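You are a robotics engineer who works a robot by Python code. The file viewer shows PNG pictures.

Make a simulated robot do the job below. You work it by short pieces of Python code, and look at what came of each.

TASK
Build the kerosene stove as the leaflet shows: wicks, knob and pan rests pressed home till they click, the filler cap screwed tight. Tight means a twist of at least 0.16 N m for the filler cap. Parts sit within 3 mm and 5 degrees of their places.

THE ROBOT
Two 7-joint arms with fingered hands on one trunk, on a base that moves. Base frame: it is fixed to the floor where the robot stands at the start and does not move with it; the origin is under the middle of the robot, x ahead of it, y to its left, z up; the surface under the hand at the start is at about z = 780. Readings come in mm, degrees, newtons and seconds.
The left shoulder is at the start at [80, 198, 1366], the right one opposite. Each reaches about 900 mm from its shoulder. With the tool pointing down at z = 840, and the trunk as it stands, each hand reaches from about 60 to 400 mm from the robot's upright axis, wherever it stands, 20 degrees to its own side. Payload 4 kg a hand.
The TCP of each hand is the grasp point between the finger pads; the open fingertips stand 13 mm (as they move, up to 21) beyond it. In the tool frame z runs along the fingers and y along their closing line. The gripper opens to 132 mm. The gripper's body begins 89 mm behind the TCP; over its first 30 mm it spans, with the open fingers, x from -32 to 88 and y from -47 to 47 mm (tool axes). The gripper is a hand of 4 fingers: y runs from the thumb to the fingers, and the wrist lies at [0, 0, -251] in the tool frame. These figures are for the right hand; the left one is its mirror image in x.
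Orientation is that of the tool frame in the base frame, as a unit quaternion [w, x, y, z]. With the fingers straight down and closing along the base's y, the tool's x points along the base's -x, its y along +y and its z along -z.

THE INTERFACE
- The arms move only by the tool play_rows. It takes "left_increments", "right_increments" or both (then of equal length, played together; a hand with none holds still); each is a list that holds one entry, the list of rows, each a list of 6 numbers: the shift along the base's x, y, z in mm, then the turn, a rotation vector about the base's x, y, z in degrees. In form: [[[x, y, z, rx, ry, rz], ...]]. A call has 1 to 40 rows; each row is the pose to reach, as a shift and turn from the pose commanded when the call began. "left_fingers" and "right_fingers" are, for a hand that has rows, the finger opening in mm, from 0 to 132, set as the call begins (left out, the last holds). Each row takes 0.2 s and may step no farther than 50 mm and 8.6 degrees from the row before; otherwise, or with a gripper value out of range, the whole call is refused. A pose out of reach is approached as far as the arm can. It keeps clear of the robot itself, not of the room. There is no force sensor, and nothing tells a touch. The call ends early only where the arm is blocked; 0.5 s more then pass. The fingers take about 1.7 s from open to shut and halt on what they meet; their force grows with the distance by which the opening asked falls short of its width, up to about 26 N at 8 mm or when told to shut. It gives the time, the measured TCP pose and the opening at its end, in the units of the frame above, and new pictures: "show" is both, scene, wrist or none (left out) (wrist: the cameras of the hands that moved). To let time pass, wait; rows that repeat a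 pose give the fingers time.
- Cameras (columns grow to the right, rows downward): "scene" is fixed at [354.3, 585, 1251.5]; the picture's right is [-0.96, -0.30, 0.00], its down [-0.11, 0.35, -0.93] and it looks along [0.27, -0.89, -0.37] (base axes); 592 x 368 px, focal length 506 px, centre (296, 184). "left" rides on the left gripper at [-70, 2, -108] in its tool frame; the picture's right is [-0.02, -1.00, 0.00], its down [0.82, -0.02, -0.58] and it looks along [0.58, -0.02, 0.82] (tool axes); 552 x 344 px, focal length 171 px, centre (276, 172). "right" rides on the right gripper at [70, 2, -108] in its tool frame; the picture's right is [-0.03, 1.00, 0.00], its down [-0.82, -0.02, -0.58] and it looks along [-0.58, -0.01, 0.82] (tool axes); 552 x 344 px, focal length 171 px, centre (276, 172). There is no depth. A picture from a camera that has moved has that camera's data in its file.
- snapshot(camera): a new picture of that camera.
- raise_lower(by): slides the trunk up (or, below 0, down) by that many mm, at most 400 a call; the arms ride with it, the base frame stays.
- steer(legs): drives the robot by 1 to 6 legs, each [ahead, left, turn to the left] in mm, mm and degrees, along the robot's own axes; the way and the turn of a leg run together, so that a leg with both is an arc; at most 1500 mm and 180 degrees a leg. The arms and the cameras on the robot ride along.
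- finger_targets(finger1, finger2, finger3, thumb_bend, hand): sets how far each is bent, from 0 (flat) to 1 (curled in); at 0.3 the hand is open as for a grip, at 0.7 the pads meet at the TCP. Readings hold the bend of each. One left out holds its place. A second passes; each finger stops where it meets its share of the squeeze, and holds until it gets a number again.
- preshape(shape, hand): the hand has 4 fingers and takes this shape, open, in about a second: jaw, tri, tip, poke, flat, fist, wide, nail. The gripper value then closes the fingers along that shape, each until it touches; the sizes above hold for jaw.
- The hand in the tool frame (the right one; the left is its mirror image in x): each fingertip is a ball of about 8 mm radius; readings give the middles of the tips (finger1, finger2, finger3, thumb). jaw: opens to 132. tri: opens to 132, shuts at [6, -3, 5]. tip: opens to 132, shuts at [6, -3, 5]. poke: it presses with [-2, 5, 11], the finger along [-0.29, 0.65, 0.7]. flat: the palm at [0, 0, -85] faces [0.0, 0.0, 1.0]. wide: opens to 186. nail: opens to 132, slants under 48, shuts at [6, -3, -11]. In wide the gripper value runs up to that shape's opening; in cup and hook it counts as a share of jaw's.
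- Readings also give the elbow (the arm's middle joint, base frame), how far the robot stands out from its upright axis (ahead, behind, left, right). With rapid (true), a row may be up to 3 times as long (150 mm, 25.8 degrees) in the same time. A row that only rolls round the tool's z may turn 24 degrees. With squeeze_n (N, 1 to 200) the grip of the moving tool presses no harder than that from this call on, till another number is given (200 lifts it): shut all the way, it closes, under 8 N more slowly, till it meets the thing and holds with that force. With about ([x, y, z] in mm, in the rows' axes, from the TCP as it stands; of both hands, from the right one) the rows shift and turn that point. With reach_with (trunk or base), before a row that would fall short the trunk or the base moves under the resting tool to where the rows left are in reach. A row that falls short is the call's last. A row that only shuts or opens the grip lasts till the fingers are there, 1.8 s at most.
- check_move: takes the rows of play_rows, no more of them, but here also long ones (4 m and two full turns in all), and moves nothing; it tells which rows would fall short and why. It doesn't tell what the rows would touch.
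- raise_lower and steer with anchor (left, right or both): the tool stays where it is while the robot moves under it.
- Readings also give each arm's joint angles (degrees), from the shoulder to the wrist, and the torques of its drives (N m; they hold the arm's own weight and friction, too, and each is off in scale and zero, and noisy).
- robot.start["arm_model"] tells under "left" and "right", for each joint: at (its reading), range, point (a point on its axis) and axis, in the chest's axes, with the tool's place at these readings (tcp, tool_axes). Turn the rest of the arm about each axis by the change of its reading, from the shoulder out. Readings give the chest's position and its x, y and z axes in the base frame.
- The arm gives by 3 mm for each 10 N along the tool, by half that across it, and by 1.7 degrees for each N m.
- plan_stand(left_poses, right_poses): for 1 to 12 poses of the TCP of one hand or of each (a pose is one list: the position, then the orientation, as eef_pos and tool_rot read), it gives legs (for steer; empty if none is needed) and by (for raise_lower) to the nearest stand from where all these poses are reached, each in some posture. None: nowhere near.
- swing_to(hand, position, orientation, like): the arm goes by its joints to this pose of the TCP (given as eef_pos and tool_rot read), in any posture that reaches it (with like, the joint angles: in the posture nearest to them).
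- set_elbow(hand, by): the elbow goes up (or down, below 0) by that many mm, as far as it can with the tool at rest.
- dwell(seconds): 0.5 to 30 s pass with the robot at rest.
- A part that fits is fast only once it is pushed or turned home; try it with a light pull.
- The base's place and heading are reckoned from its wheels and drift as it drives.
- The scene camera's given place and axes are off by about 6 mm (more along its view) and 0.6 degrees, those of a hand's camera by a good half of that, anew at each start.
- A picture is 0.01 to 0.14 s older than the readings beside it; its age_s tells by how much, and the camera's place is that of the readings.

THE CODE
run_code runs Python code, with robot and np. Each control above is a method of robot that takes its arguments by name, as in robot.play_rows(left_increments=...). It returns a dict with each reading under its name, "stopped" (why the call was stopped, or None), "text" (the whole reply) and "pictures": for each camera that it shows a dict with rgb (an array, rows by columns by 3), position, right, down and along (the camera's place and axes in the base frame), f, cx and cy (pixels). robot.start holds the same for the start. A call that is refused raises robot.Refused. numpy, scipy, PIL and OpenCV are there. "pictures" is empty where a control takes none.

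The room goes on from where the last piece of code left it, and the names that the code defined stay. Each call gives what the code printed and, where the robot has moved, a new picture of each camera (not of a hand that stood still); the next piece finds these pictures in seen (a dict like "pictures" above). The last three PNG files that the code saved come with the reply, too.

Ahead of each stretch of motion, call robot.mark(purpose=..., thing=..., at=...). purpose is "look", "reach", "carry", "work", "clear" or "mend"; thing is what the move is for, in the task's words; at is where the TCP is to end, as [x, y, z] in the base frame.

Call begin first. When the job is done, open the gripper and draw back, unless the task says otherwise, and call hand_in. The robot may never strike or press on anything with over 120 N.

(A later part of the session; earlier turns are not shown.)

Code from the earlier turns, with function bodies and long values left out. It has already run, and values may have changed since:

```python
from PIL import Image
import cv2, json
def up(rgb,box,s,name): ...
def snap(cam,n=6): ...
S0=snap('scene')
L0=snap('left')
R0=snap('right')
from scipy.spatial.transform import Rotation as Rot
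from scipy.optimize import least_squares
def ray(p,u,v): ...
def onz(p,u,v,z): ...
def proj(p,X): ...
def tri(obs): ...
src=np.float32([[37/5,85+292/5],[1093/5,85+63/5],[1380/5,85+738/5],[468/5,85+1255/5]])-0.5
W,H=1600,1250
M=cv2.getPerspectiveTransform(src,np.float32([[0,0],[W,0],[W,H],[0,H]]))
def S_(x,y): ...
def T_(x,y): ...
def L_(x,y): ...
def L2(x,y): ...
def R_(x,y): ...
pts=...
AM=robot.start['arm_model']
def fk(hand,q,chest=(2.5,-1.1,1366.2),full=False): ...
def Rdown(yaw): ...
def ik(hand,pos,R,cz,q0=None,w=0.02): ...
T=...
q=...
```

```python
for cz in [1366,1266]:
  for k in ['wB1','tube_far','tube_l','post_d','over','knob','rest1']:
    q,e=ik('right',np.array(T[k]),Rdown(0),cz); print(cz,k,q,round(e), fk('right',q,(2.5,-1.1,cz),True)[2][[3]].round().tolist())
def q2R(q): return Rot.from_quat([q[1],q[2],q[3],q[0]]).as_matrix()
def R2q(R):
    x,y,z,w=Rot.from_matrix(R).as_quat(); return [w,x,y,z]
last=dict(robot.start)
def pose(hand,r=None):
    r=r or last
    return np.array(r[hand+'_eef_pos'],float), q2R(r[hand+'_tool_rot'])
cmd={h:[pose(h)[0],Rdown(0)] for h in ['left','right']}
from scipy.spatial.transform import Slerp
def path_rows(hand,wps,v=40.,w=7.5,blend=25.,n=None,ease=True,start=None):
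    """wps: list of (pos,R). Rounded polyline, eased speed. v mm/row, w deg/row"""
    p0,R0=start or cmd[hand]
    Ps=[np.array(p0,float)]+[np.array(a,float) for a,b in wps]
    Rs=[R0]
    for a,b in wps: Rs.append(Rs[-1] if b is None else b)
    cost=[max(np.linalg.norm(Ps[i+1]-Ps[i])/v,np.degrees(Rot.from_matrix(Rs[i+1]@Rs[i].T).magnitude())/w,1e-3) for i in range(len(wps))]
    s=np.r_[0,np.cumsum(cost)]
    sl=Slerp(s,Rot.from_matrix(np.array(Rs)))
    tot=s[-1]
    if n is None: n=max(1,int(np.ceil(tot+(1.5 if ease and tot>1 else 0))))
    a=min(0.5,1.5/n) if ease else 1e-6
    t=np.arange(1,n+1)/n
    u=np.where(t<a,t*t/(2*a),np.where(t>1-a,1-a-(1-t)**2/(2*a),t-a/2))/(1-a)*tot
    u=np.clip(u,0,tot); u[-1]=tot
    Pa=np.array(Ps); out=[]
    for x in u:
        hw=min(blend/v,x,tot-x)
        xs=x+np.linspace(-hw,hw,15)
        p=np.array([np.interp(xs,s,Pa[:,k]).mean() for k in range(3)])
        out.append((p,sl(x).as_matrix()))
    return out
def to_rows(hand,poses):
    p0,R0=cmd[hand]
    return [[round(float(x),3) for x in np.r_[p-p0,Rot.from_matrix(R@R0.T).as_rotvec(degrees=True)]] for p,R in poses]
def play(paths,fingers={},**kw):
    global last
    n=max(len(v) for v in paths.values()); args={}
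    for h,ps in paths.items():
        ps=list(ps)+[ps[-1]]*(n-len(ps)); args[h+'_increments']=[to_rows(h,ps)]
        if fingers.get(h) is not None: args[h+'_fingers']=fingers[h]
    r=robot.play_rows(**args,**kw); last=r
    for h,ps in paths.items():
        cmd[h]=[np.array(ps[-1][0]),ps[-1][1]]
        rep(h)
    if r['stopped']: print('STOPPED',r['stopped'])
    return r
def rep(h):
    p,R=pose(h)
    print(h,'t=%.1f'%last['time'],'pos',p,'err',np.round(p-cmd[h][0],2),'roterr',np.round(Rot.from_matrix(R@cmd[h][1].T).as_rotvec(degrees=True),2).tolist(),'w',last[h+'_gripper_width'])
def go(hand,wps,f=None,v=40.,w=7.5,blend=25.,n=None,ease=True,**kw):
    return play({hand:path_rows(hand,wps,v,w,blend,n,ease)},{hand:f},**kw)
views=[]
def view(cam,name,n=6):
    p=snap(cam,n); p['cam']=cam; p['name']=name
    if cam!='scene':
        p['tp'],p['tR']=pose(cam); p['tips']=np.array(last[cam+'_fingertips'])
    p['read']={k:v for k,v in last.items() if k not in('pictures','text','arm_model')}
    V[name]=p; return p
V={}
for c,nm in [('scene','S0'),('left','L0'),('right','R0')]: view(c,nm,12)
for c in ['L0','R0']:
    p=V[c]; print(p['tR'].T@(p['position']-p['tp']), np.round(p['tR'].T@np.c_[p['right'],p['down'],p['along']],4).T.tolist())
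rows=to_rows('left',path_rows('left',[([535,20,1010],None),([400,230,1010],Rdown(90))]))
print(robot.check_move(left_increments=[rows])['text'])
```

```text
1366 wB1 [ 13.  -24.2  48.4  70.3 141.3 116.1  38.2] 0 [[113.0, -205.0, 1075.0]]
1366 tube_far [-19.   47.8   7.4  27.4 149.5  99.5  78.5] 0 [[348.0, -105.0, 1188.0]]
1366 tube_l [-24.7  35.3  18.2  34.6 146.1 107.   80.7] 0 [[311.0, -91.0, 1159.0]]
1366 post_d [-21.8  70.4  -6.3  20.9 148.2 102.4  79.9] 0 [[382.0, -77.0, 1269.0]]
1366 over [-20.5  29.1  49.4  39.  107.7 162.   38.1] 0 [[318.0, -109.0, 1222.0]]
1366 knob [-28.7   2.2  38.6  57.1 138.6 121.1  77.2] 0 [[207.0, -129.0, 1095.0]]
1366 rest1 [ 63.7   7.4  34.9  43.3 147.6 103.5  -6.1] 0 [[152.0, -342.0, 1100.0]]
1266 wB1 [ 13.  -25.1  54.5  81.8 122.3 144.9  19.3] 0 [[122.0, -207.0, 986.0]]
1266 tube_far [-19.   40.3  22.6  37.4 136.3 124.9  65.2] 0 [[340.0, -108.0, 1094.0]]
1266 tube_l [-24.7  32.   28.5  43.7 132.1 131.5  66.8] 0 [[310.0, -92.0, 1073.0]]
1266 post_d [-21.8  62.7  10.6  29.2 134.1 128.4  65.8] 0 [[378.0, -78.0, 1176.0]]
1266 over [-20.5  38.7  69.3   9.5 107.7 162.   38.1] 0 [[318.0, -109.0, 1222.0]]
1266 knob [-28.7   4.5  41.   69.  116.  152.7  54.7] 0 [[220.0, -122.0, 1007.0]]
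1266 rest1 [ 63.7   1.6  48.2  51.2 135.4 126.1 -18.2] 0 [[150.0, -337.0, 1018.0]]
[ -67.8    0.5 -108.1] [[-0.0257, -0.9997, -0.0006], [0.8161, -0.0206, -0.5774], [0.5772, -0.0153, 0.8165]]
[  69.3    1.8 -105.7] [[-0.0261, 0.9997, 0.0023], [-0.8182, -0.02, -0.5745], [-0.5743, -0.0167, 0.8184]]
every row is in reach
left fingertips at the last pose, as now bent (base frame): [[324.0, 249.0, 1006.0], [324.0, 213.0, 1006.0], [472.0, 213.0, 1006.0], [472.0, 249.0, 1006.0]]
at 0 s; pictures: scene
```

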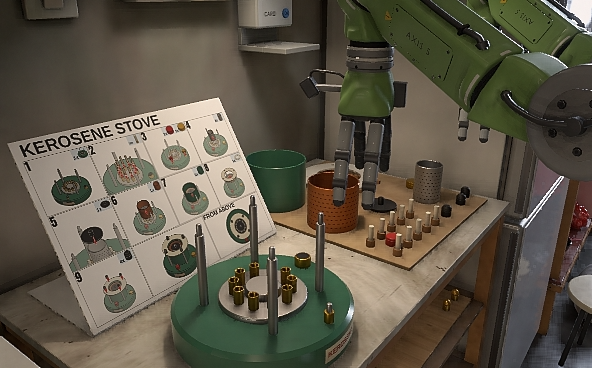

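```python
robot.mark(purpose='reach',thing='wick',at=[412,-275,815])
last=robot.preshape(shape='tip',hand='right')
print(last['text'])
view('right','R1'); view('scene','S1')
up(V['S1']['rgb'],(420,40,540,170),7,'a.png')
up(V['R1']['rgb'],(0,0,552,344),2.5,'b.png')
```

```text
time: 0.9
left_eef_pos: [453.5, -76.1, 1006.5]
left_tool_rot: [-0.001, 0.0, 1.0, 0.001]
left_gripper_width: 131.7
left_shape: jaw
left_bend: [0.3, 0.3, 0.3, 0.3]
left_fingertips: [[-18.3, 73.9, 5.3], [17.9, 73.8, 6.0], [17.2, -74.3, 4.2], [-17.9, -74.1, 4.5]]
left_joint angles: [-36.3, 3.3, 57.6, 56.9, 106.2, 163.4, -127.5]
left_joint torques: [0.31, 13.94, 11.36, 6.67, 0.19, -0.03, 0.03]
left_elbow: [220.7, 95.4, 1149.9]
right_eef_pos: [302.8, -435.4, 1006.1]
right_tool_rot: [0.0, 0.0, 1.0, 0.002]
right_gripper_width: 131.7
right_shape: tip
right_bend: [0.3, 0.3, 0.3, 0.3]
right_fingertips: [[18.8, 74.3, 4.7], [-17.7, 73.4, 4.8], [-18.3, -73.8, 4.8], [17.8, -73.8, 5.3]]
right_joint angles: [46.9, -40.1, 86.3, 71.9, 105.8, 163.9, -31.1]
right_joint torques: [0.24, 3.73, 15.64, 4.85, -0.12, -0.28, 0.05]
right_elbow: [106.6, -222.8, 1148.2]
trunk travel left (down, up): [-775.0, 65.0]
robot x, y, heading: [0.3, 1.1, 0.2]
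stands out: [548.0, 275.0, 291.0, 518.0]
chest position: [2.5, -1.1, 1366.2]
chest axes: [[1.0, 0.0, -0.0015], [0.0, 1.0, 0.0011], [0.0015, -0.0011, 1.0]]
at 1 s; pictures: scene, a.png, b.png
```

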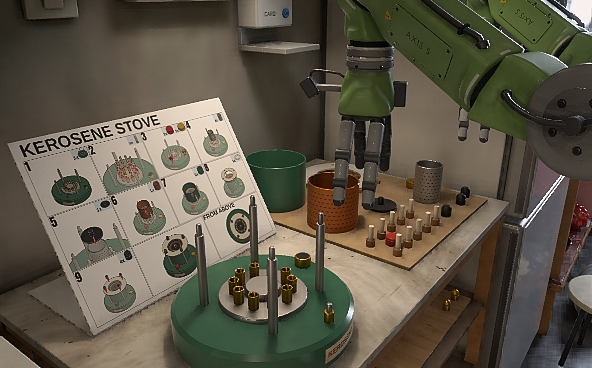

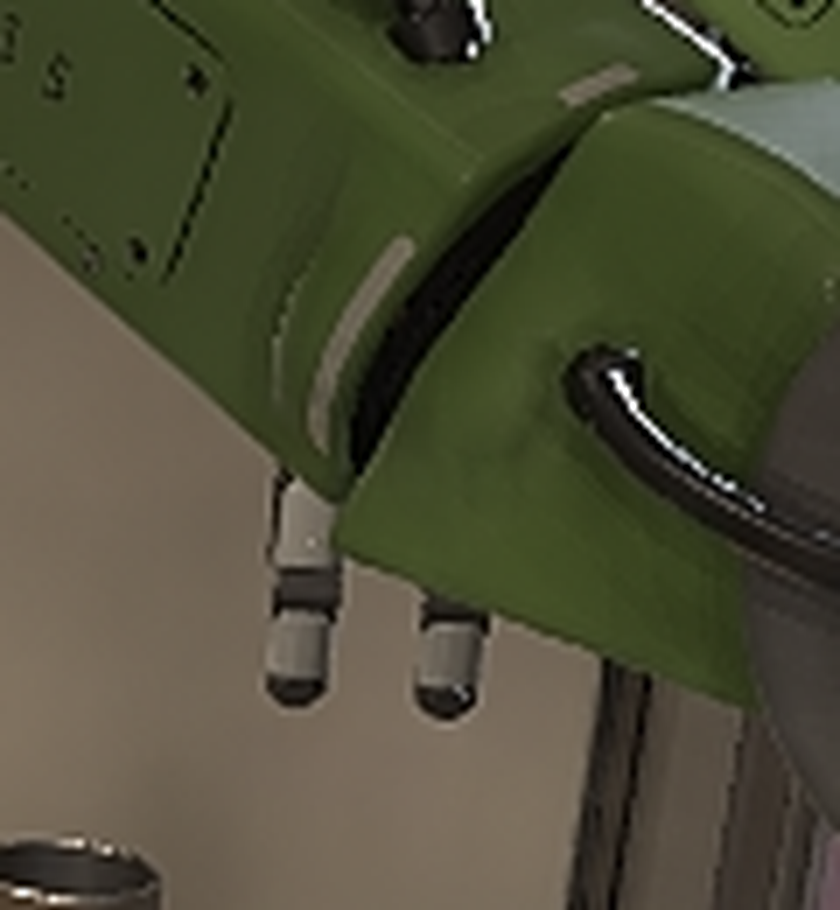

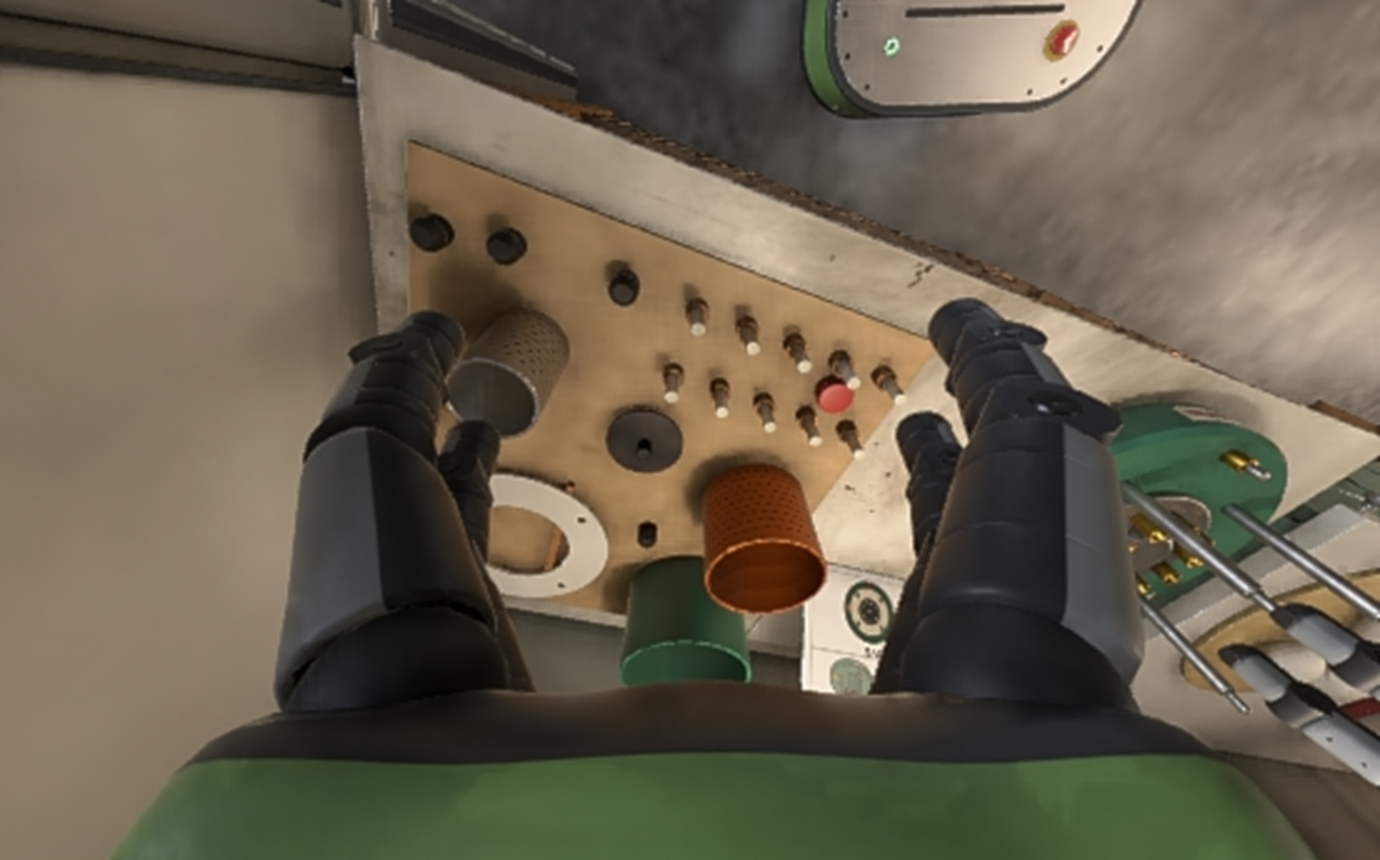

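```python
robot.mark(purpose='reach',thing='wick',at=[390,-315,975])
pl=path_rows('left',[([380,90,1060],None),([250,270,1090],None)])
pr=path_rows('right',[([390,-315,975],None)],n=len(pl))
print(robot.check_move(left_increments=[to_rows('left',pl)],right_increments=[to_rows('right',pr)])['text'])
r=play({'left':pl,'right':pr},{'right':30})
print(last['text'])
view('right','R2'); view('scene','S2')
p=V['R2']; print(p['tR'].T@(p['position']-p['tp']), np.round(p['tR'].T@np.c_[p['right'],p['down'],p['along']],4).T.tolist())
up(V['S2']['rgb'],(330,40,500,280),5,'a.png')
up(V['R2']['rgb'],(0,0,552,344),2.5,'b.png')
```

```text
left hand would fall short: row 4, 5, 6, 7, 8, 9, 10, 11, 12 (row 4: joint 3, 6 at its end (1 is at the shoulder); short by 6.0 mm and 0.0 degrees; no clear posture reaches the last pose from here; it does with the base -300.0 mm ahead and 0.0 to the left; with reach_with the robot looks for a place from which the rows are in reach)
right hand would fall short: row 2, 3, 4, 5, 6, 7, 8, 9, 10, 11, 12 (row 2: the arm would meet the robot's body; short by 14.0 mm and 0.0 degrees; another posture of the arm reaches the last pose; with reach_with the robot looks for a place from which the rows are in reach)
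left fingertips at the last pose, as now bent (base frame): [[266.0, 345.0, 1086.0], [230.0, 345.0, 1086.0], [230.0, 197.0, 1086.0], [266.0, 197.0, 1086.0]]
right fingertips at the last pose, as now bent (base frame): [[371.0, -240.0, 971.0], [407.0, -240.0, 971.0], [407.0, -388.0, 971.0], [371.0, -388.0, 971.0]]
left t=2.7 pos [ 432.8  -31.3 1020.5] err [ 182.8 -301.3  -69.5] roterr [0.11, 0.11, 0.0] w 131.7
right t=2.7 pos [ 302.6 -429.2 1006.5] err [ -87.4 -114.2   31.5] roterr [0.23, 0.0, 0.0] w 32.9
time: 2.7
left_eef_pos: [432.8, -31.3, 1020.5]
left_tool_rot: [-0.001, 0.0, 1.0, 0.001]
left_gripper_width: 131.7
left_shape: jaw
left_bend: [0.3, 0.3, 0.3, 0.3]
left_fingertips: [[-18.3, 73.9, 5.3], [17.9, 73.8, 6.0], [17.2, -74.3, 4.2], [-17.9, -74.1, 4.5]]
left_joint angles: [-32.9, -12.3, 76.8, 52.7, 108.6, 160.9, -128.5]
left_joint torques: [0.6, 11.33, 11.71, 6.53, 0.14, 0.0, 0.0]
left_elbow: [190.2, 124.3, 1166.4]
right_eef_pos: [302.6, -429.2, 1006.5]
right_tool_rot: [0.0, 0.0, 1.0, 0.002]
right_gripper_width: 32.9
right_shape: tip
right_bend: [0.6, 0.6, 0.6, 0.59]
right_fingertips: [[17.1, 23.6, 5.4], [-17.9, 24.0, 5.7], [-18.4, -23.9, 5.2], [17.2, -26.0, 5.7]]
right_joint angles: [46.3, -40.2, 84.7, 73.8, 104.9, 164.9, -31.4]
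right_joint torques: [0.07, 3.68, 15.89, 4.68, -0.15, -0.2, -0.02]
right_elbow: [102.0, -224.0, 1144.3]
right hand out of reach, approached as far as the arm can: row 2 (row 2: the arm would meet the robot's body; short by 14.0 mm and 0.0 degrees)
left joints allow a turn about the tool's z of: [60.0, -300.0]
right joints allow a turn about the tool's z of: [200.0, 0.0]
trunk travel left (down, up): [-775.0, 65.0]
robot x, y, heading: [0.3, 1.1, 0.2]
stands out: [528.0, 275.0, 294.0, 495.0]
chest position: [1.6, -1.2, 1369.3]
chest axes: [[1.0, 0.0, -0.0014], [0.0, 1.0, 0.001], [0.0014, -0.001, 1.0]]
[  69.3    1.6 -106.6] [[-0.0248, 0.9997, 0.0025], [-0.8166, -0.0188, -0.5768], [-0.5765, -0.0164, 0.8168]]
at 3 s; pictures: scene, right, left, a.png, b.png
```

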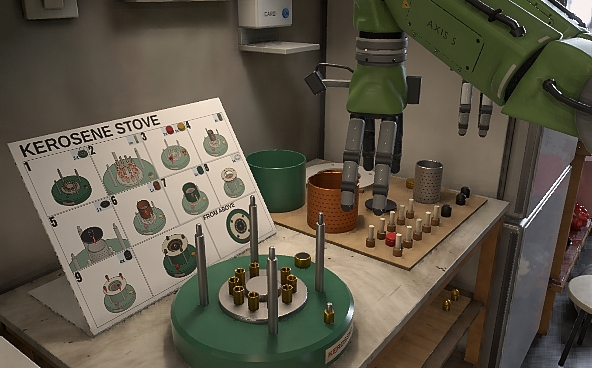

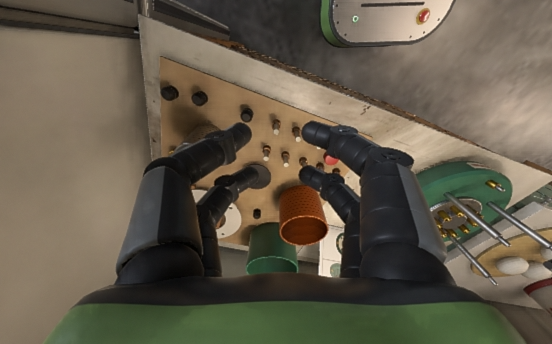

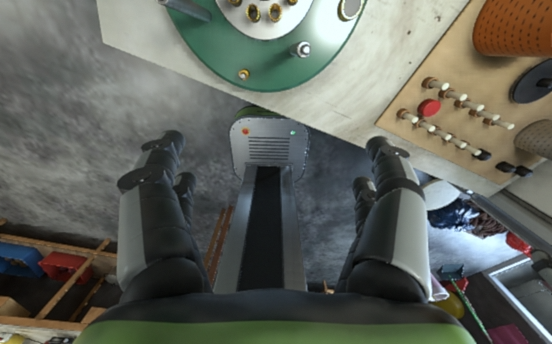

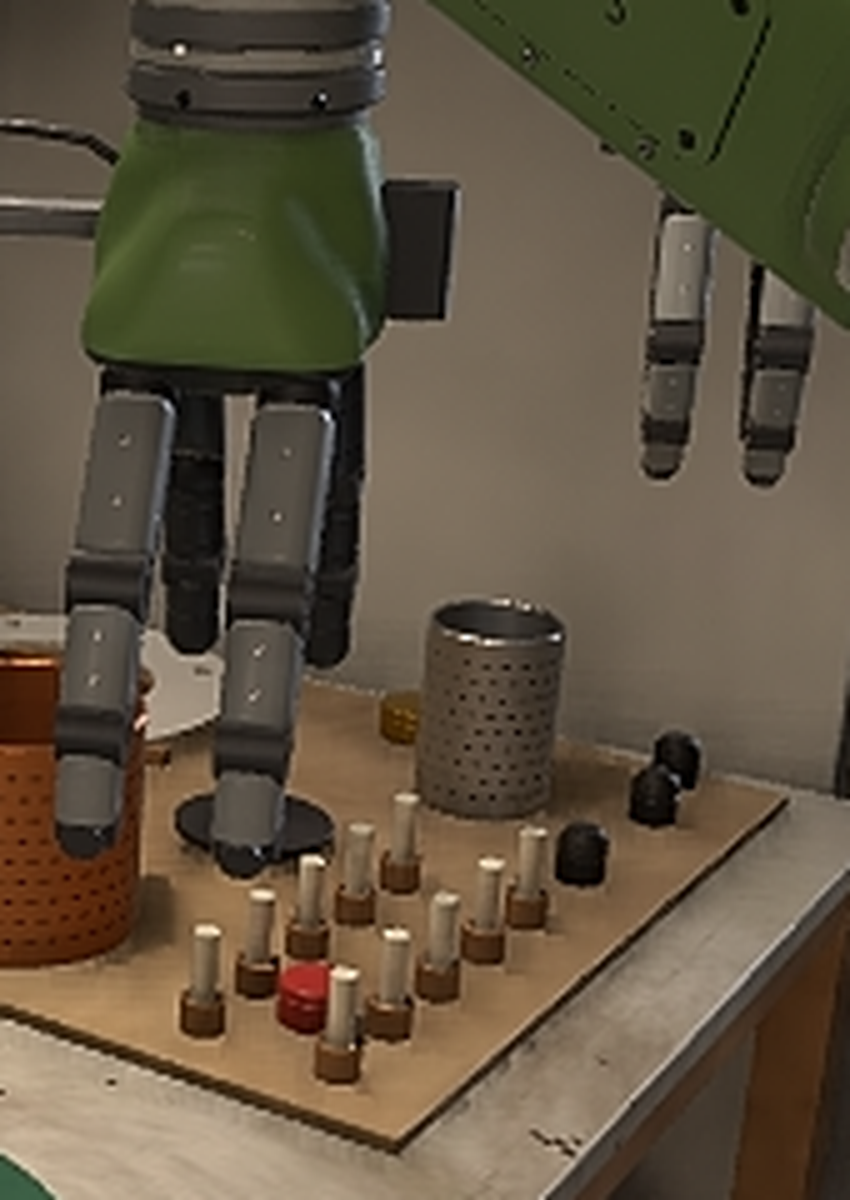

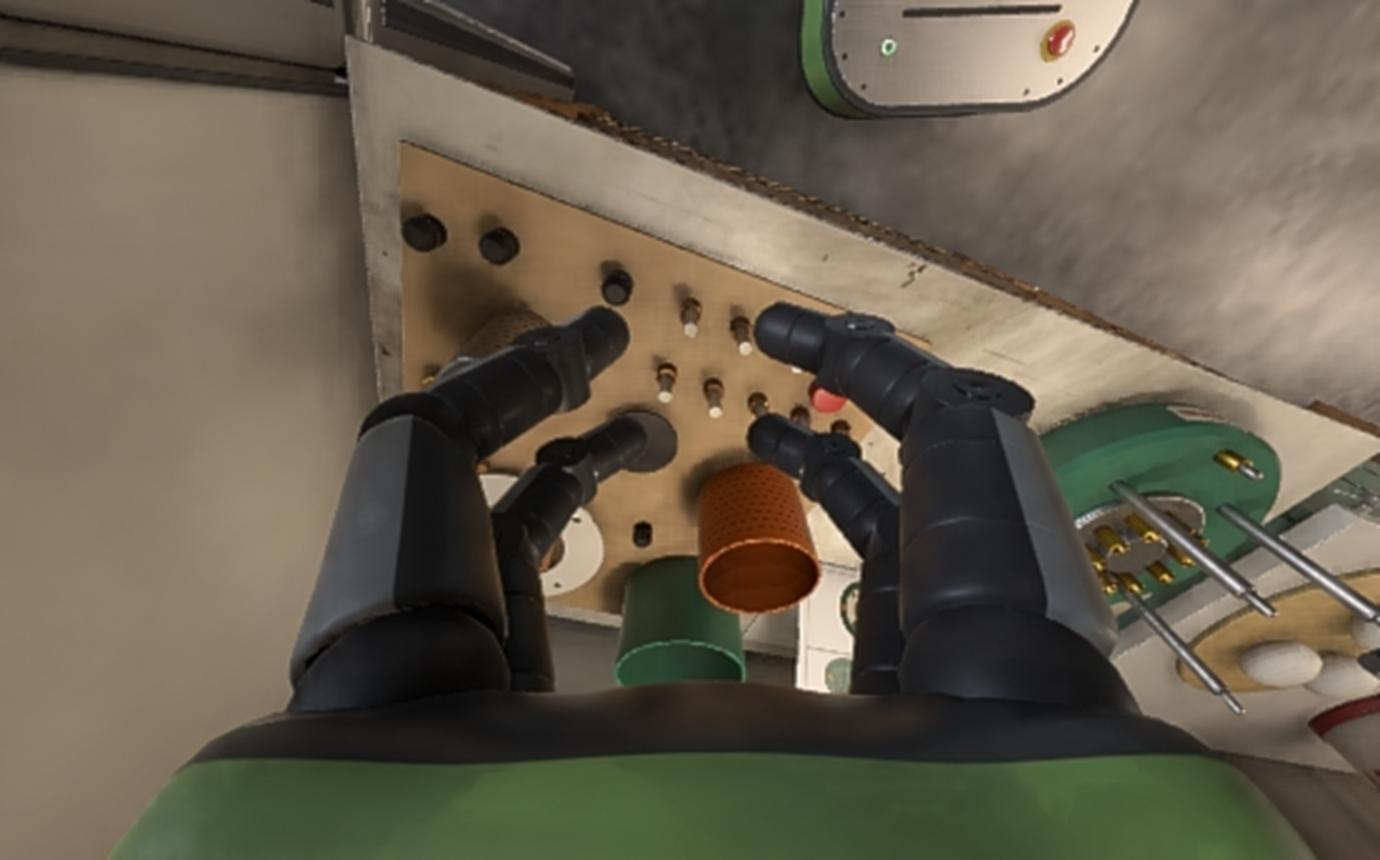

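```python
view('left','L2')
for h in ['left','right']: cmd[h]=[pose(h)[0],Rdown(0)]
def chk(paths):
    n=max(len(v) for v in paths.values())
    t=robot.check_move(**{h+'_increments':[to_rows(h,list(ps)+[ps[-1]]*(n-len(ps)))] for h,ps in paths.items()})['text']
    return t
_play=play
def play(paths,fingers={},check=True,**kw):
    if check:
        t=chk(paths)
        if 'short' in t: raise RuntimeError(t)
    r=_play(paths,fingers,**kw)
    if 'out of reach' in r['text'] or 'blocked' in r['text']: print([l for l in r['text'].split('\n') if 'reach' in l or 'block' in l])
    return r
pl=path_rows('left',[([430,100,1000],None),([380,240,930],None),([270,370,860],None)])
pr=path_rows('right',[([385,-400,960],None),([410,-330,915],None)],n=len(pl))
print(chk({'left':pl,'right':pr}))
```

```text
left hand would fall short: row 9, 13, 14 (row 9: the arm would meet the robot's body; short by 29.0 mm and 0.0 degrees; another posture of the arm reaches the last pose; with reach_with the robot looks for a place from which the rows are in reach)
left fingertips at the last pose, as now bent (base frame): [[288.0, 444.0, 855.0], [252.0, 444.0, 855.0], [252.0, 296.0, 855.0], [288.0, 296.0, 855.0]]
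right fingertips at the last pose, as now bent (base frame): [[394.0, -308.0, 910.0], [430.0, -308.0, 910.0], [430.0, -356.0, 910.0], [394.0, -358.0, 910.0]]
at 3 s; pictures: scene
```

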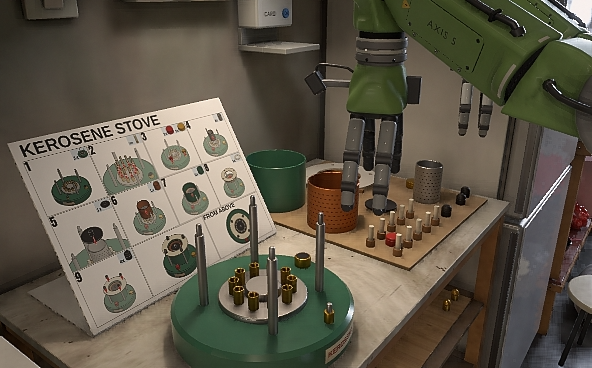

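```python
pl=path_rows('left',[([445,110,1000],None),([425,290,930],None),([340,430,875],None),([250,480,860],None)],v=45)
pr=path_rows('right',[([385,-400,960],None),([410,-330,915],None)],n=12)
robot.mark(purpose='reach',thing='wick',at=[410,-330,915])
r=play({'left':pl,'right':pr})
print(last['text'])
view('right','R3'); view('scene','S3')
p=V['R3']; print(p['tR'].T@(p['position']-p['tp']), np.round(p['tR'].T@np.c_[p['right'],p['down'],p['along']],4).T.tolist())
up(V['S3']['rgb'],(320,60,500,280),6,'a.png')
up(V['R3']['rgb'],(0,0,552,344),2.5,'b.png')
```

```text
Traceback (most recent call last):
  File "code10", line 5, in <module>
    r=play({'left':pl,'right':pr})
  File "code9", line 12, in play
    if 'short' in t: raise RuntimeError(t)
                     ^^^^^^^^^^^^^^^^^^^^^
RuntimeError: left hand would fall short: row 14, 15, 16 (row 14: the arm would meet the robot's body; short by 42.0 mm and 0.0 degrees; another posture of the arm reaches the last pose; with reach_with the robot looks for a place from which the rows are in reach)
left fingertips at the last pose, as now bent (base frame): [[268.0, 554.0, 855.0], [232.0, 554.0, 855.0], [232.0, 406.0, 855.0], [268.0, 406.0, 855.0]]
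right fingertips at the last pose, as now bent (base frame): [[394.0, -308.0, 910.0], [430.0, -308.0, 910.0], [430.0, -356.0, 910.0], [394.0, -358.0, 910.0]]
at 3 s; pictures: scene
```

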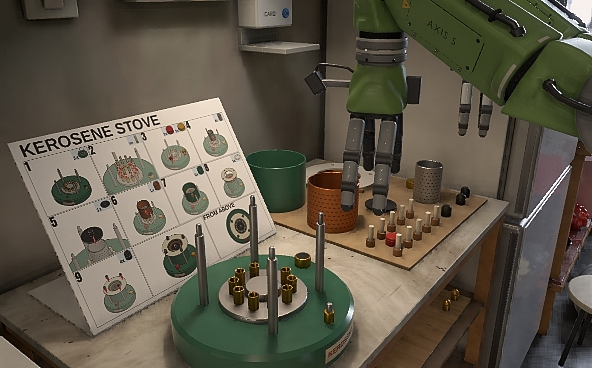

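```python
pl=path_rows('left',[([450,110,1000],None),([440,290,930],None),([370,450,875],None),([280,540,860],None)],v=45)
robot.mark(purpose='reach',thing='wick',at=[410,-330,915])
r=play({'left':pl,'right':pr})
print(last['text'])
view('right','R3'); view('scene','S3')
p=V['R3']; print(p['tR'].T@(p['position']-p['tp']), np.round(p['tR'].T@np.c_[p['right'],p['down'],p['along']],4).T.tolist())
up(V['S3']['rgb'],(320,60,500,280),6,'a.png')
up(V['R3']['rgb'],(0,0,552,344),2.5,'b.png')
```

```text
Traceback (most recent call last):
  File "code11", line 4, in <module>
    r=play({'left':pl,'right':pr})
  File "code9", line 12, in play
    if 'short' in t: raise RuntimeError(t)
                     ^^^^^^^^^^^^^^^^^^^^^
RuntimeError: left hand would fall short: row 14, 15, 16 (row 14: joint 3, 7 at its end (1 is at the shoulder); short by 9.0 mm and 0.0 degrees; another posture of the arm reaches the last pose; with reach_with the robot looks for a place from which the rows are in reach)
left fingertips at the last pose, as now bent (base frame): [[298.0, 614.0, 855.0], [262.0, 614.0, 855.0], [262.0, 466.0, 855.0], [298.0, 466.0, 855.0]]
right fingertips at the last pose, as now bent (base frame): [[394.0, -308.0, 910.0], [430.0, -308.0, 910.0], [430.0, -356.0, 910.0], [394.0, -358.0, 910.0]]
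at 3 s; pictures: scene
```

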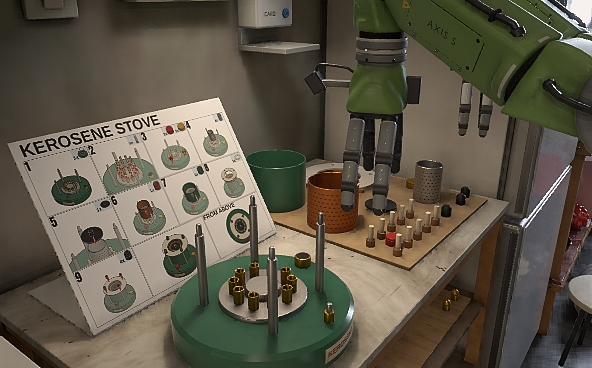

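```python
pl=path_rows('left',[([450,110,1000],Rdown(20)),([440,290,930],Rdown(45)),([370,450,875],Rdown(70)),([280,530,860],Rdown(90))],v=45)
robot.mark(purpose='reach',thing='wick',at=[410,-330,915])
r=play({'left':pl,'right':pr})
print(last['text'])
view('right','R3'); view('scene','S3')
p=V['R3']; print(p['tR'].T@(p['position']-p['tp']), np.round(p['tR'].T@np.c_[p['right'],p['down'],p['along']],4).T.tolist())
up(V['S3']['rgb'],(320,60,500,280),6,'a.png')
up(V['R3']['rgb'],(0,0,552,344),2.5,'b.png')
```

```text
left t=7.1 pos [280.6 528.6 858.5] err [ 0.6 -1.4 -1.5] roterr [0.0, 0.0, -0.08] w 131.7
right t=7.1 pos [ 411.7 -332.   914.5] err [ 1.7 -2.  -0.5] roterr [0.11, 0.0, 0.0] w 29.7
time: 7.1
left_eef_pos: [280.6, 528.6, 858.5]
left_tool_rot: [0.0, -0.707, 0.708, 0.0]
left_gripper_width: 131.7
left_shape: jaw
left_bend: [0.3, 0.3, 0.3, 0.3]
left_fingertips: [[-18.3, 73.9, 5.3], [17.9, 73.8, 6.0], [17.2, -74.3, 4.2], [-17.9, -74.1, 4.5]]
left_joint angles: [58.9, -13.0, 44.1, 71.2, 134.2, 128.2, -104.8]
left_joint torques: [0.64, 9.92, 9.91, 7.0, 0.16, -0.02, 0.04]
left_elbow: [121.7, 265.8, 1077.6]
right_eef_pos: [411.7, -332.0, 914.5]
right_tool_rot: [0.0, 0.0, 1.0, 0.001]
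right_gripper_width: 29.7
right_shape: tip
right_bend: [0.61, 0.61, 0.61, 0.61]
right_fingertips: [[17.4, 23.0, 5.3], [-18.3, 23.1, 5.2], [-18.3, -23.4, 4.9], [17.5, -22.7, 5.0]]
right_joint angles: [22.2, -15.3, 42.5, 87.1, 116.5, 152.1, 4.2]
right_joint torques: [0.36, 5.27, 14.38, 4.85, -0.1, -0.33, 0.0]
right_elbow: [141.5, -220.6, 1075.1]
left joints allow a turn about the tool's z of: [70.0, -280.0]
right joints allow a turn about the tool's z of: [170.0, -200.0]
trunk travel left (down, up): [-775.0, 65.0]
robot x, y, heading: [0.3, 1.1, 0.2]
stands out: [461.0, 275.0, 623.0, 395.0]
chest position: [1.0, -0.7, 1368.8]
chest axes: [[1.0, 0.0, -0.0013], [0.0, 1.0, -0.0004], [0.0013, 0.0004, 1.0]]
[  69.8    2.6 -108.2] [[-0.0265, 0.9997, 0.0032], [-0.8179, -0.0198, -0.575], [-0.5747, -0.0178, 0.8182]]
at 7 s; pictures: scene, right, left, a.png, b.png
```

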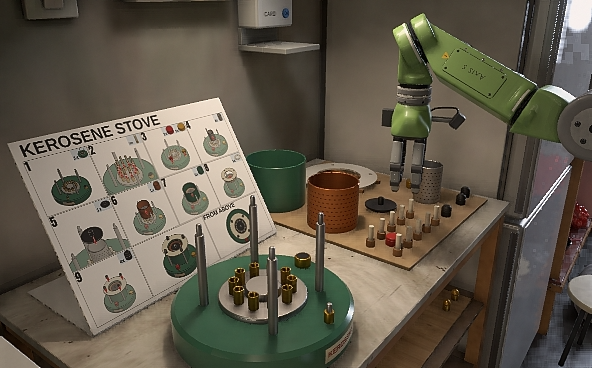

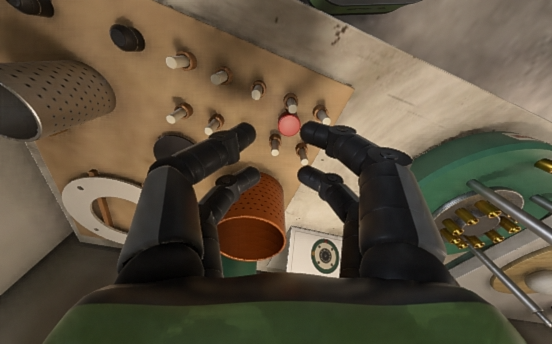

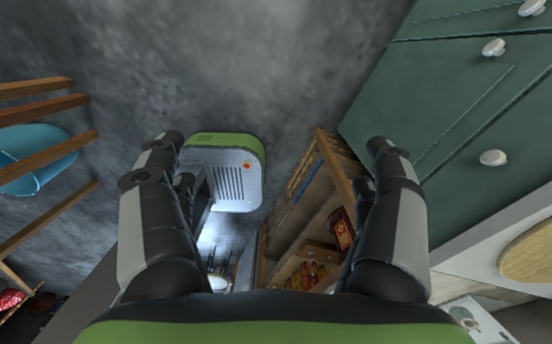

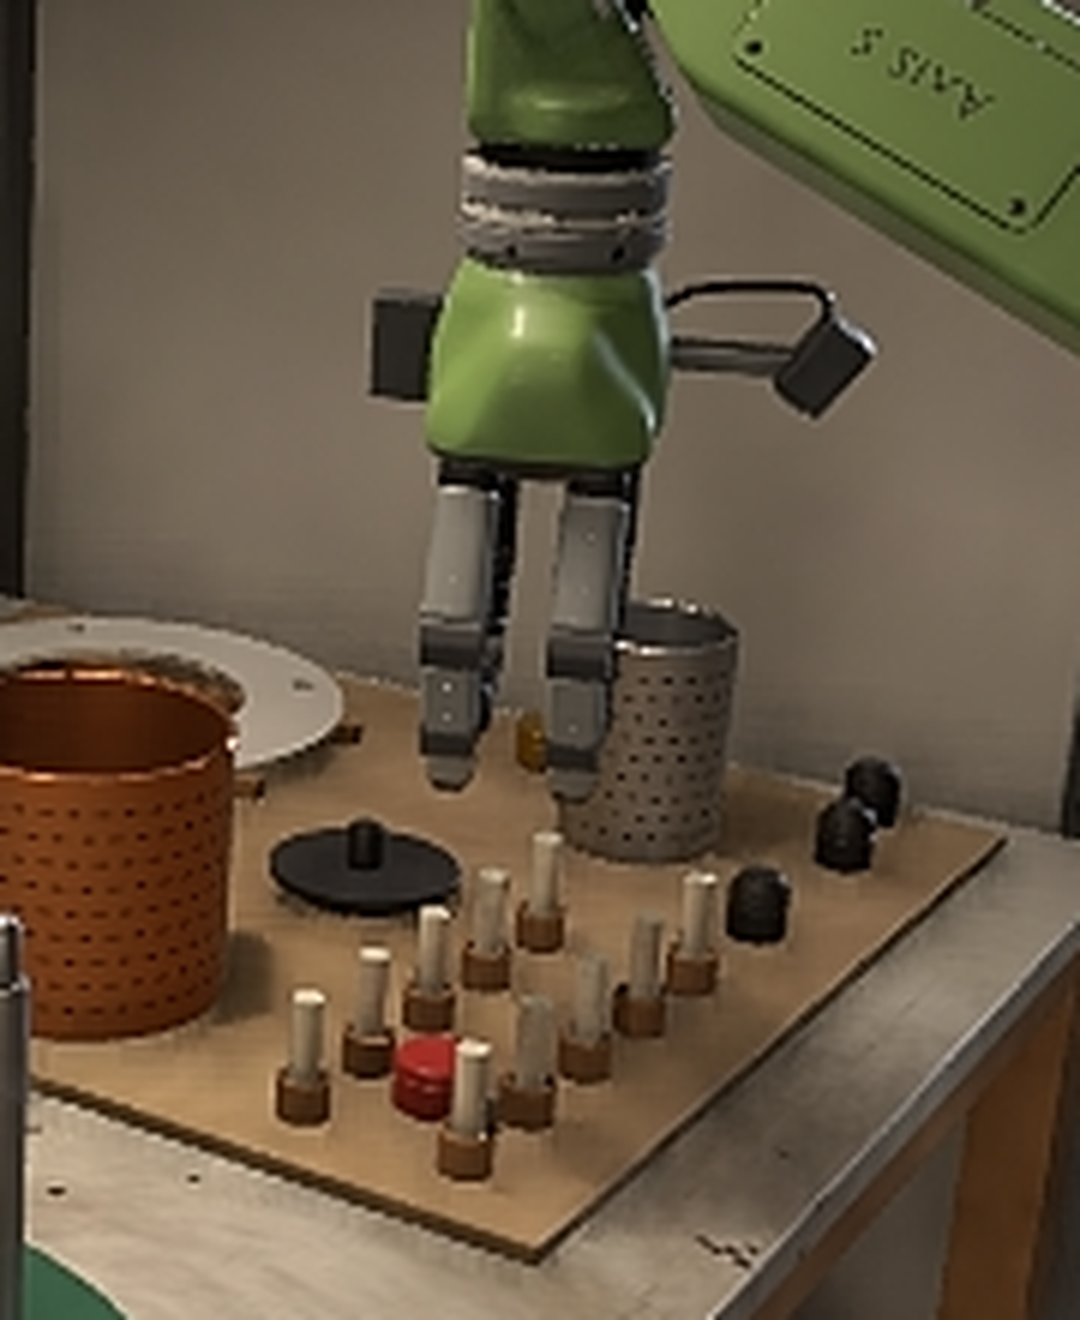

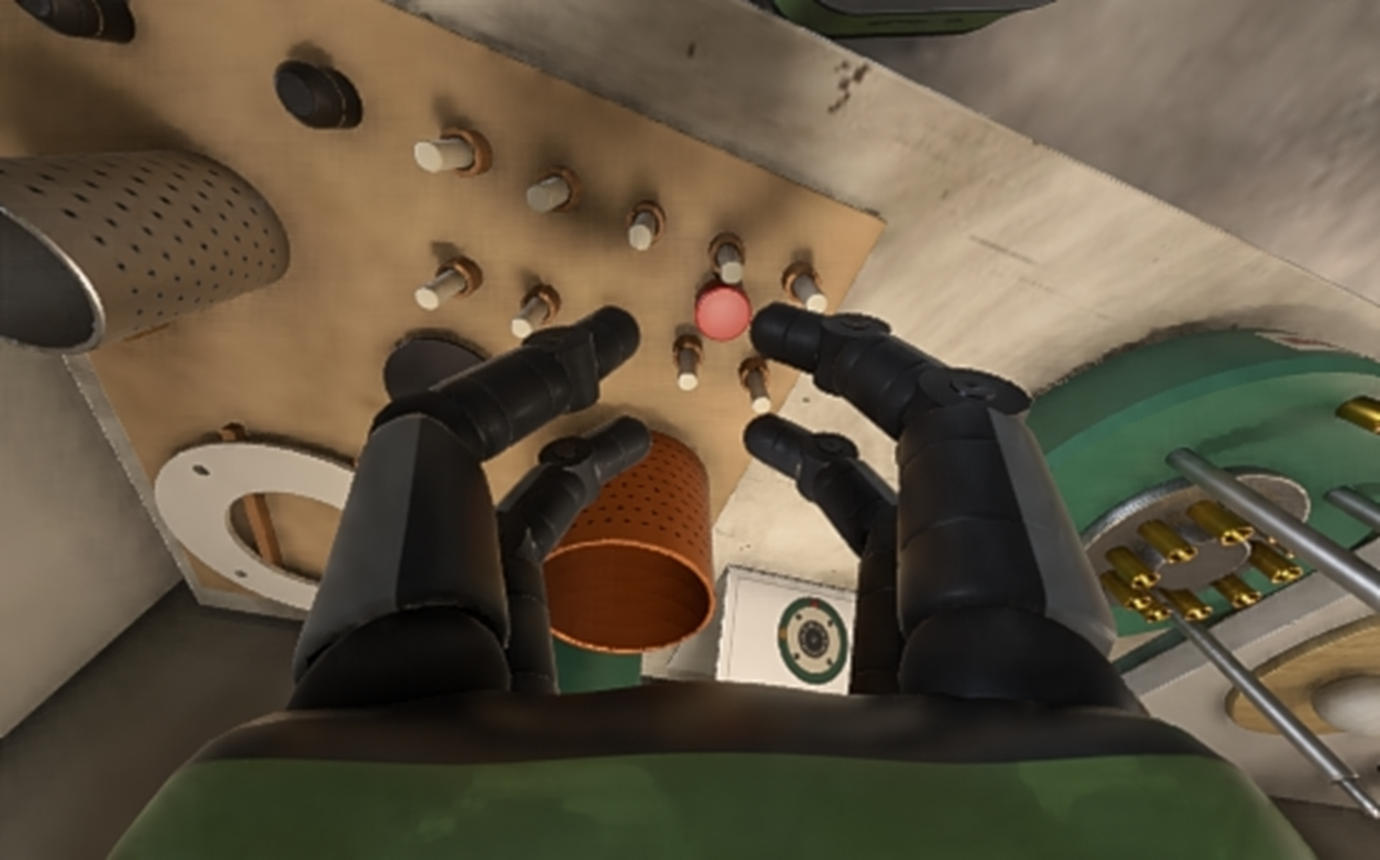

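```python
from PIL import ImageDraw
def zoom(p,box,s,name=None,gam=1.0,marks=(),curves=(),grid=0):
    rgb=p['rgb']
    if gam!=1: rgb=(255*(rgb/255.)**gam).astype(np.uint8)
    im=Image.fromarray(rgb).crop(box); im=im.resize((int(im.width*s),int(im.height*s)),Image.BICUBIC)
    d=ImageDraw.Draw(im)
    f=lambda uv:((uv[0]-box[0])*s,(uv[1]-box[1])*s)
    for m in marks:
        x,y=f(m); d.line([x-4,y,x+4,y],fill=(255,0,255)); d.line([x,y-4,x,y+4],fill=(255,0,255))
    for i,c in enumerate(curves):
        col=(0,255,255)
        if isinstance(c,tuple): c,col=c
        for uv in c:
            x,y=f(uv); d.ellipse([x-.8,y-.8,x+.8,y+.8],fill=col)
    if name: im.save(name)
    return im
zoom(V['R3'],(150,40,350,200),8,'a.png',gam=0.7)
zoom(V['R0'],(140,105,400,205),6,'b.png',gam=0.7)
zoom(V['S3'],(360,190,475,265),12,'c.png')
```

```text
at 7 s; pictures: a.png, b.png, c.png
```

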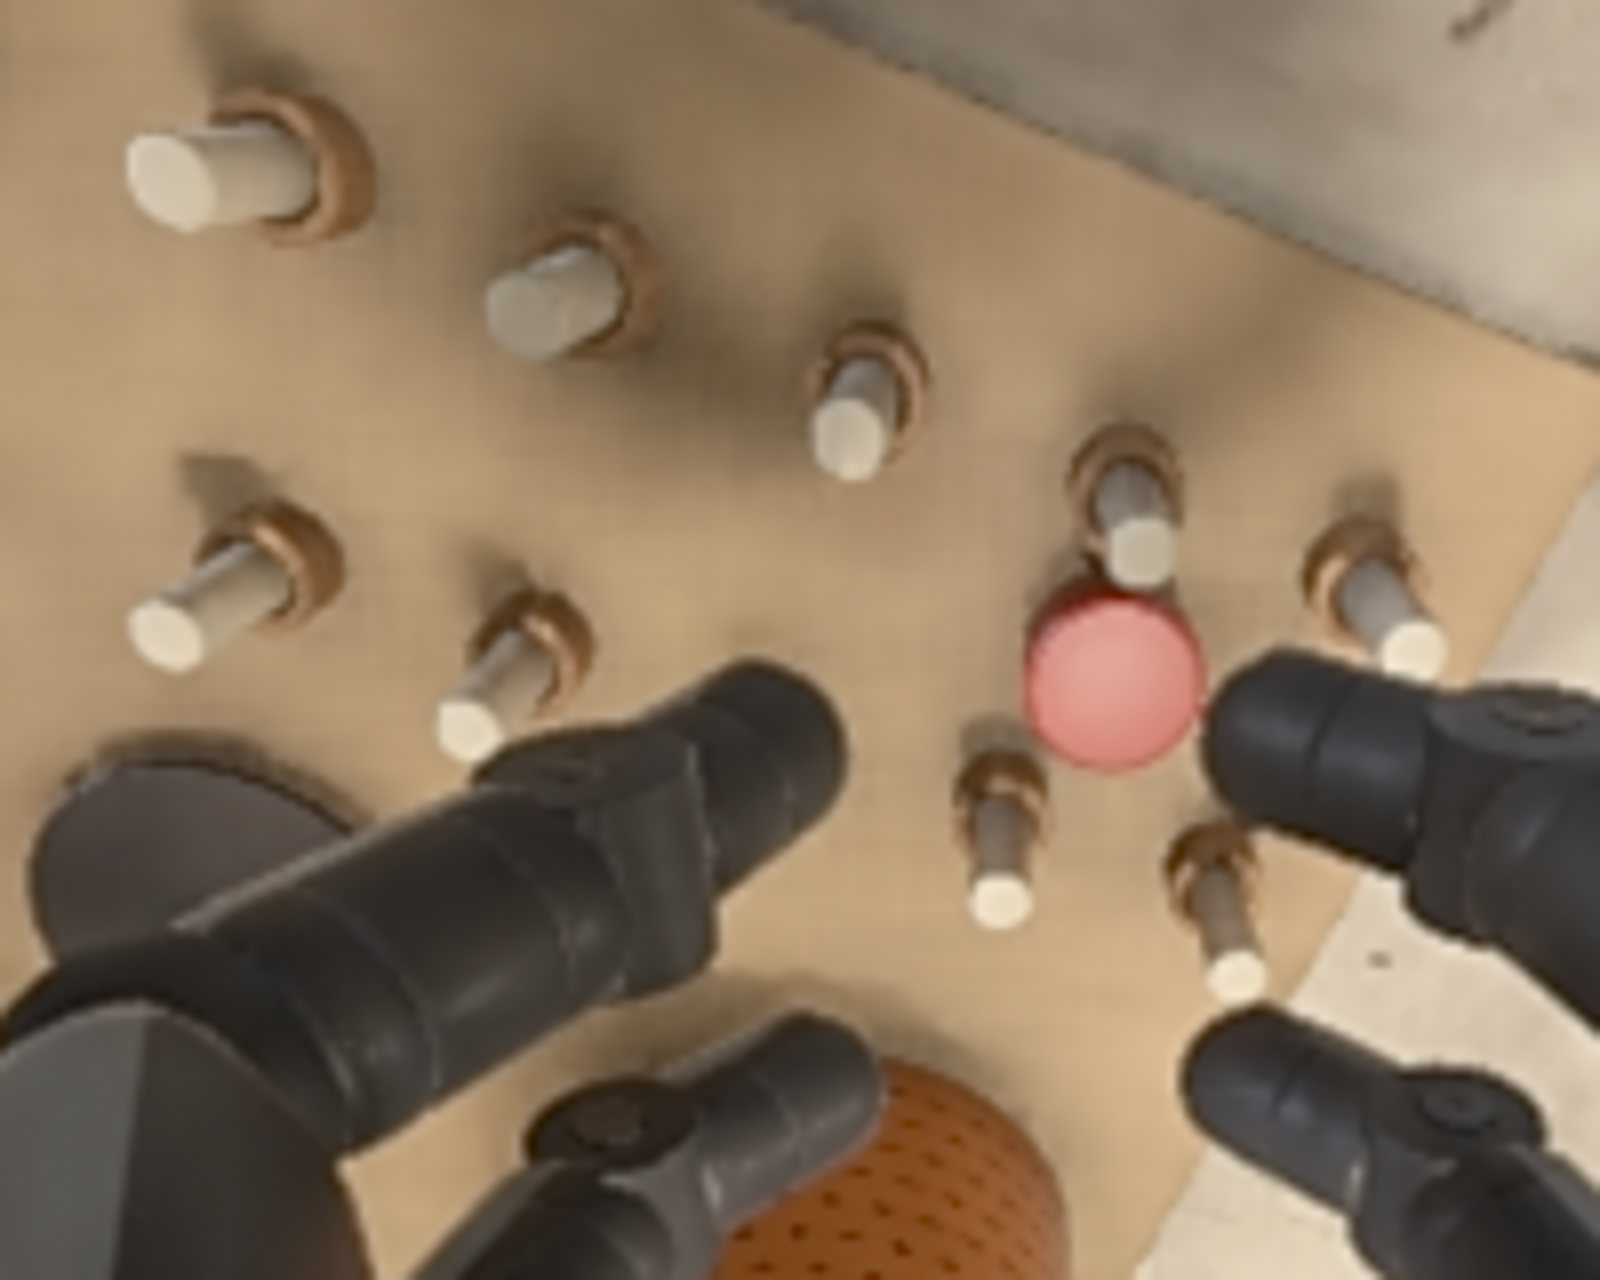

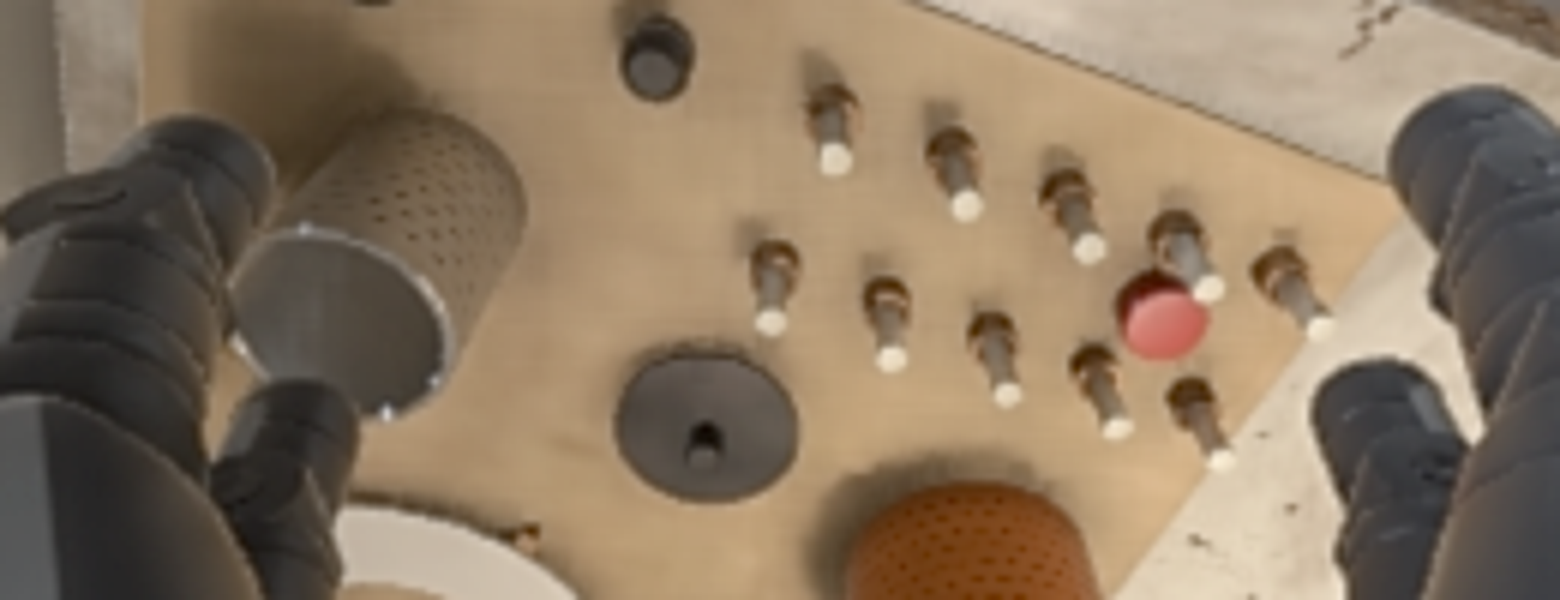

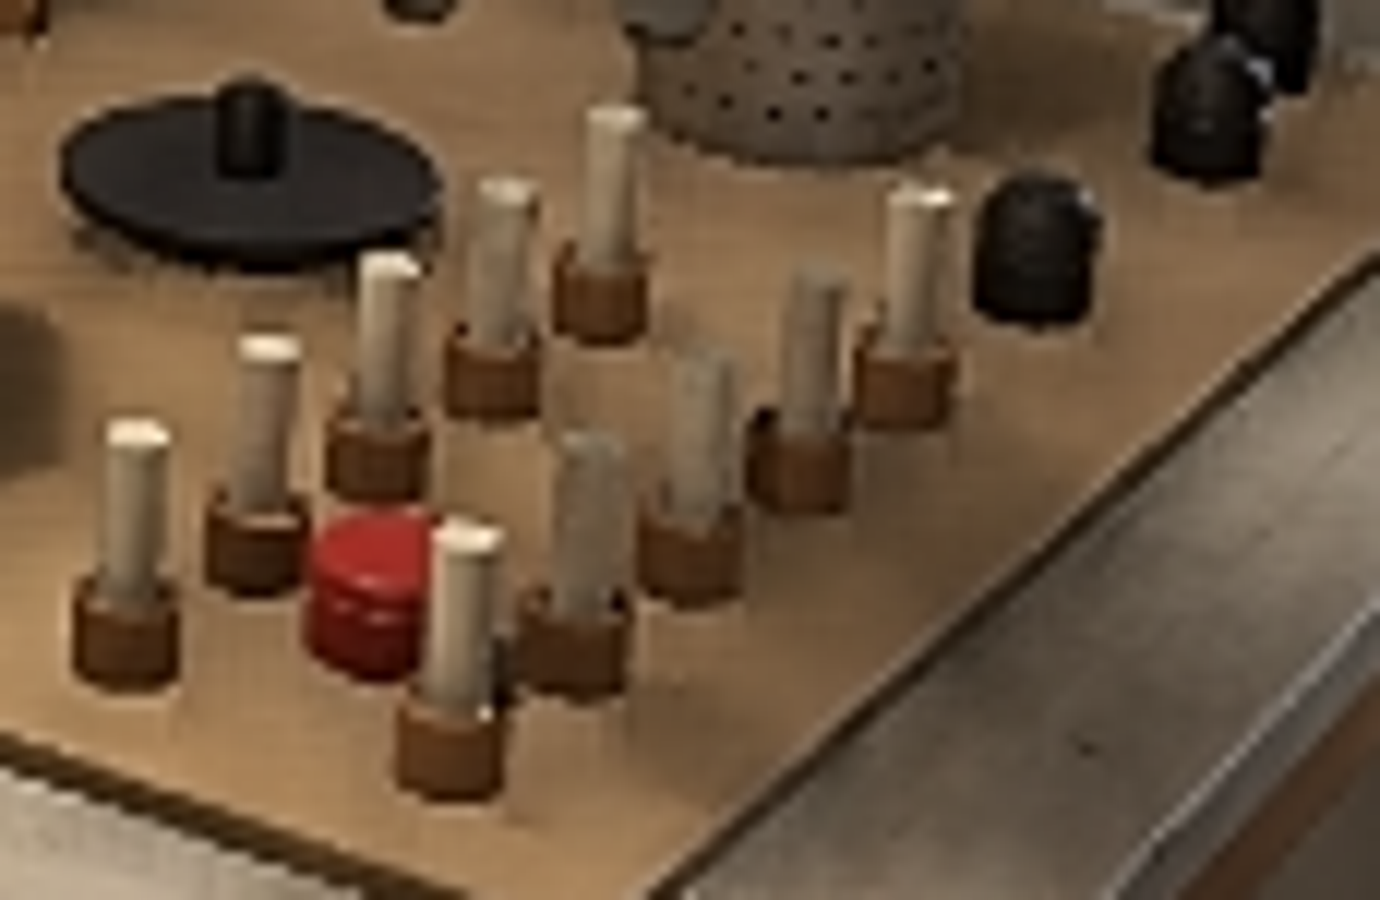

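```python
OBS={}  # (view, point) -> (u,v,sigma)
def add(vn,box,s,d,sig=0.3):
    for k,(x,y) in d.items(): OBS[(vn,k)]=(box[0]+x/s,box[1]+y/s,sig)
add('R3',(150,40),8,dict(B5=(172,181),B4=(526,314),B3=(848,438),B2=(1142,551),B1=(1413,652),A5=(166,632),A4=(470,729),A2=(1001,901),A1=(1236,977),knob=(1114,682),sp1=(1380,960)),0.25)
add('R0',(140,105),6,dict(B5=(834,157),B4=(966,203),B3=(1089,246),B2=(1208,286),B1=(1318,325),A5=(771,320),A4=(891,356),A3=(1007,391),A2=(1117,425),A1=(1219,457),knob=(1166,324),sp1=(1261,435),sp2=(1291,507)),0.25)
add('S3',(360,190),12,dict(A1=(139,434),A2=(270,349),A3=(390,266),A4=(509,190),A5=(616,118),B1=(469,536),B2=(591,440),B3=(706,355),B4=(818,276),B5=(921,198),knob=(379,548)),0.3)
add('S3',(320,60),6,dict(sp1=(194,1179),sp2=(56,1191),bc1=(538,1250),bc2=(1004,838)),0.4)
add('L0',(340,0),6,dict(A1=(464,605),A2=(577,668),A3=(683,727),A4=(783,783),A5=(877,835),B1=(296,797),B2=(404,849),B3=(505,897),B4=(600,943),B5=(692,987),knob=(402,724),sp1=(264,457),sp2=(243,282)),0.3)
add('S3',(160,185),7,dict(pa=(785,434),pb=(1126,199),pc=(647,77),pd=(270,276),stem=(1186,828),neck=(1000,494),t2=(654,768),t1=(551,727),t0=(515,662),t9=(560,600),t8=(659,561),t4=(890,715),t5=(924,651),t6=(880,592)),0.4)
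add('L0',(60,0),5,dict(pa=(108,95),pb=(958,385),stem=(750,461),neck=(1274,118),t3=(658,74),t4=(770,160),t5=(882,158),t6=(964,68)),0.4)
zoom(V['R3'],(420,140,552,330),8,'a.png',gam=0.8)
zoom(V['R2'],(415,150,552,300),9,'b.png',gam=0.8)
zoom(V['L2'],(140,0,530,180),4,'c.png')
```

```text
at 7 s; pictures: a.png, b.png, c.png
```

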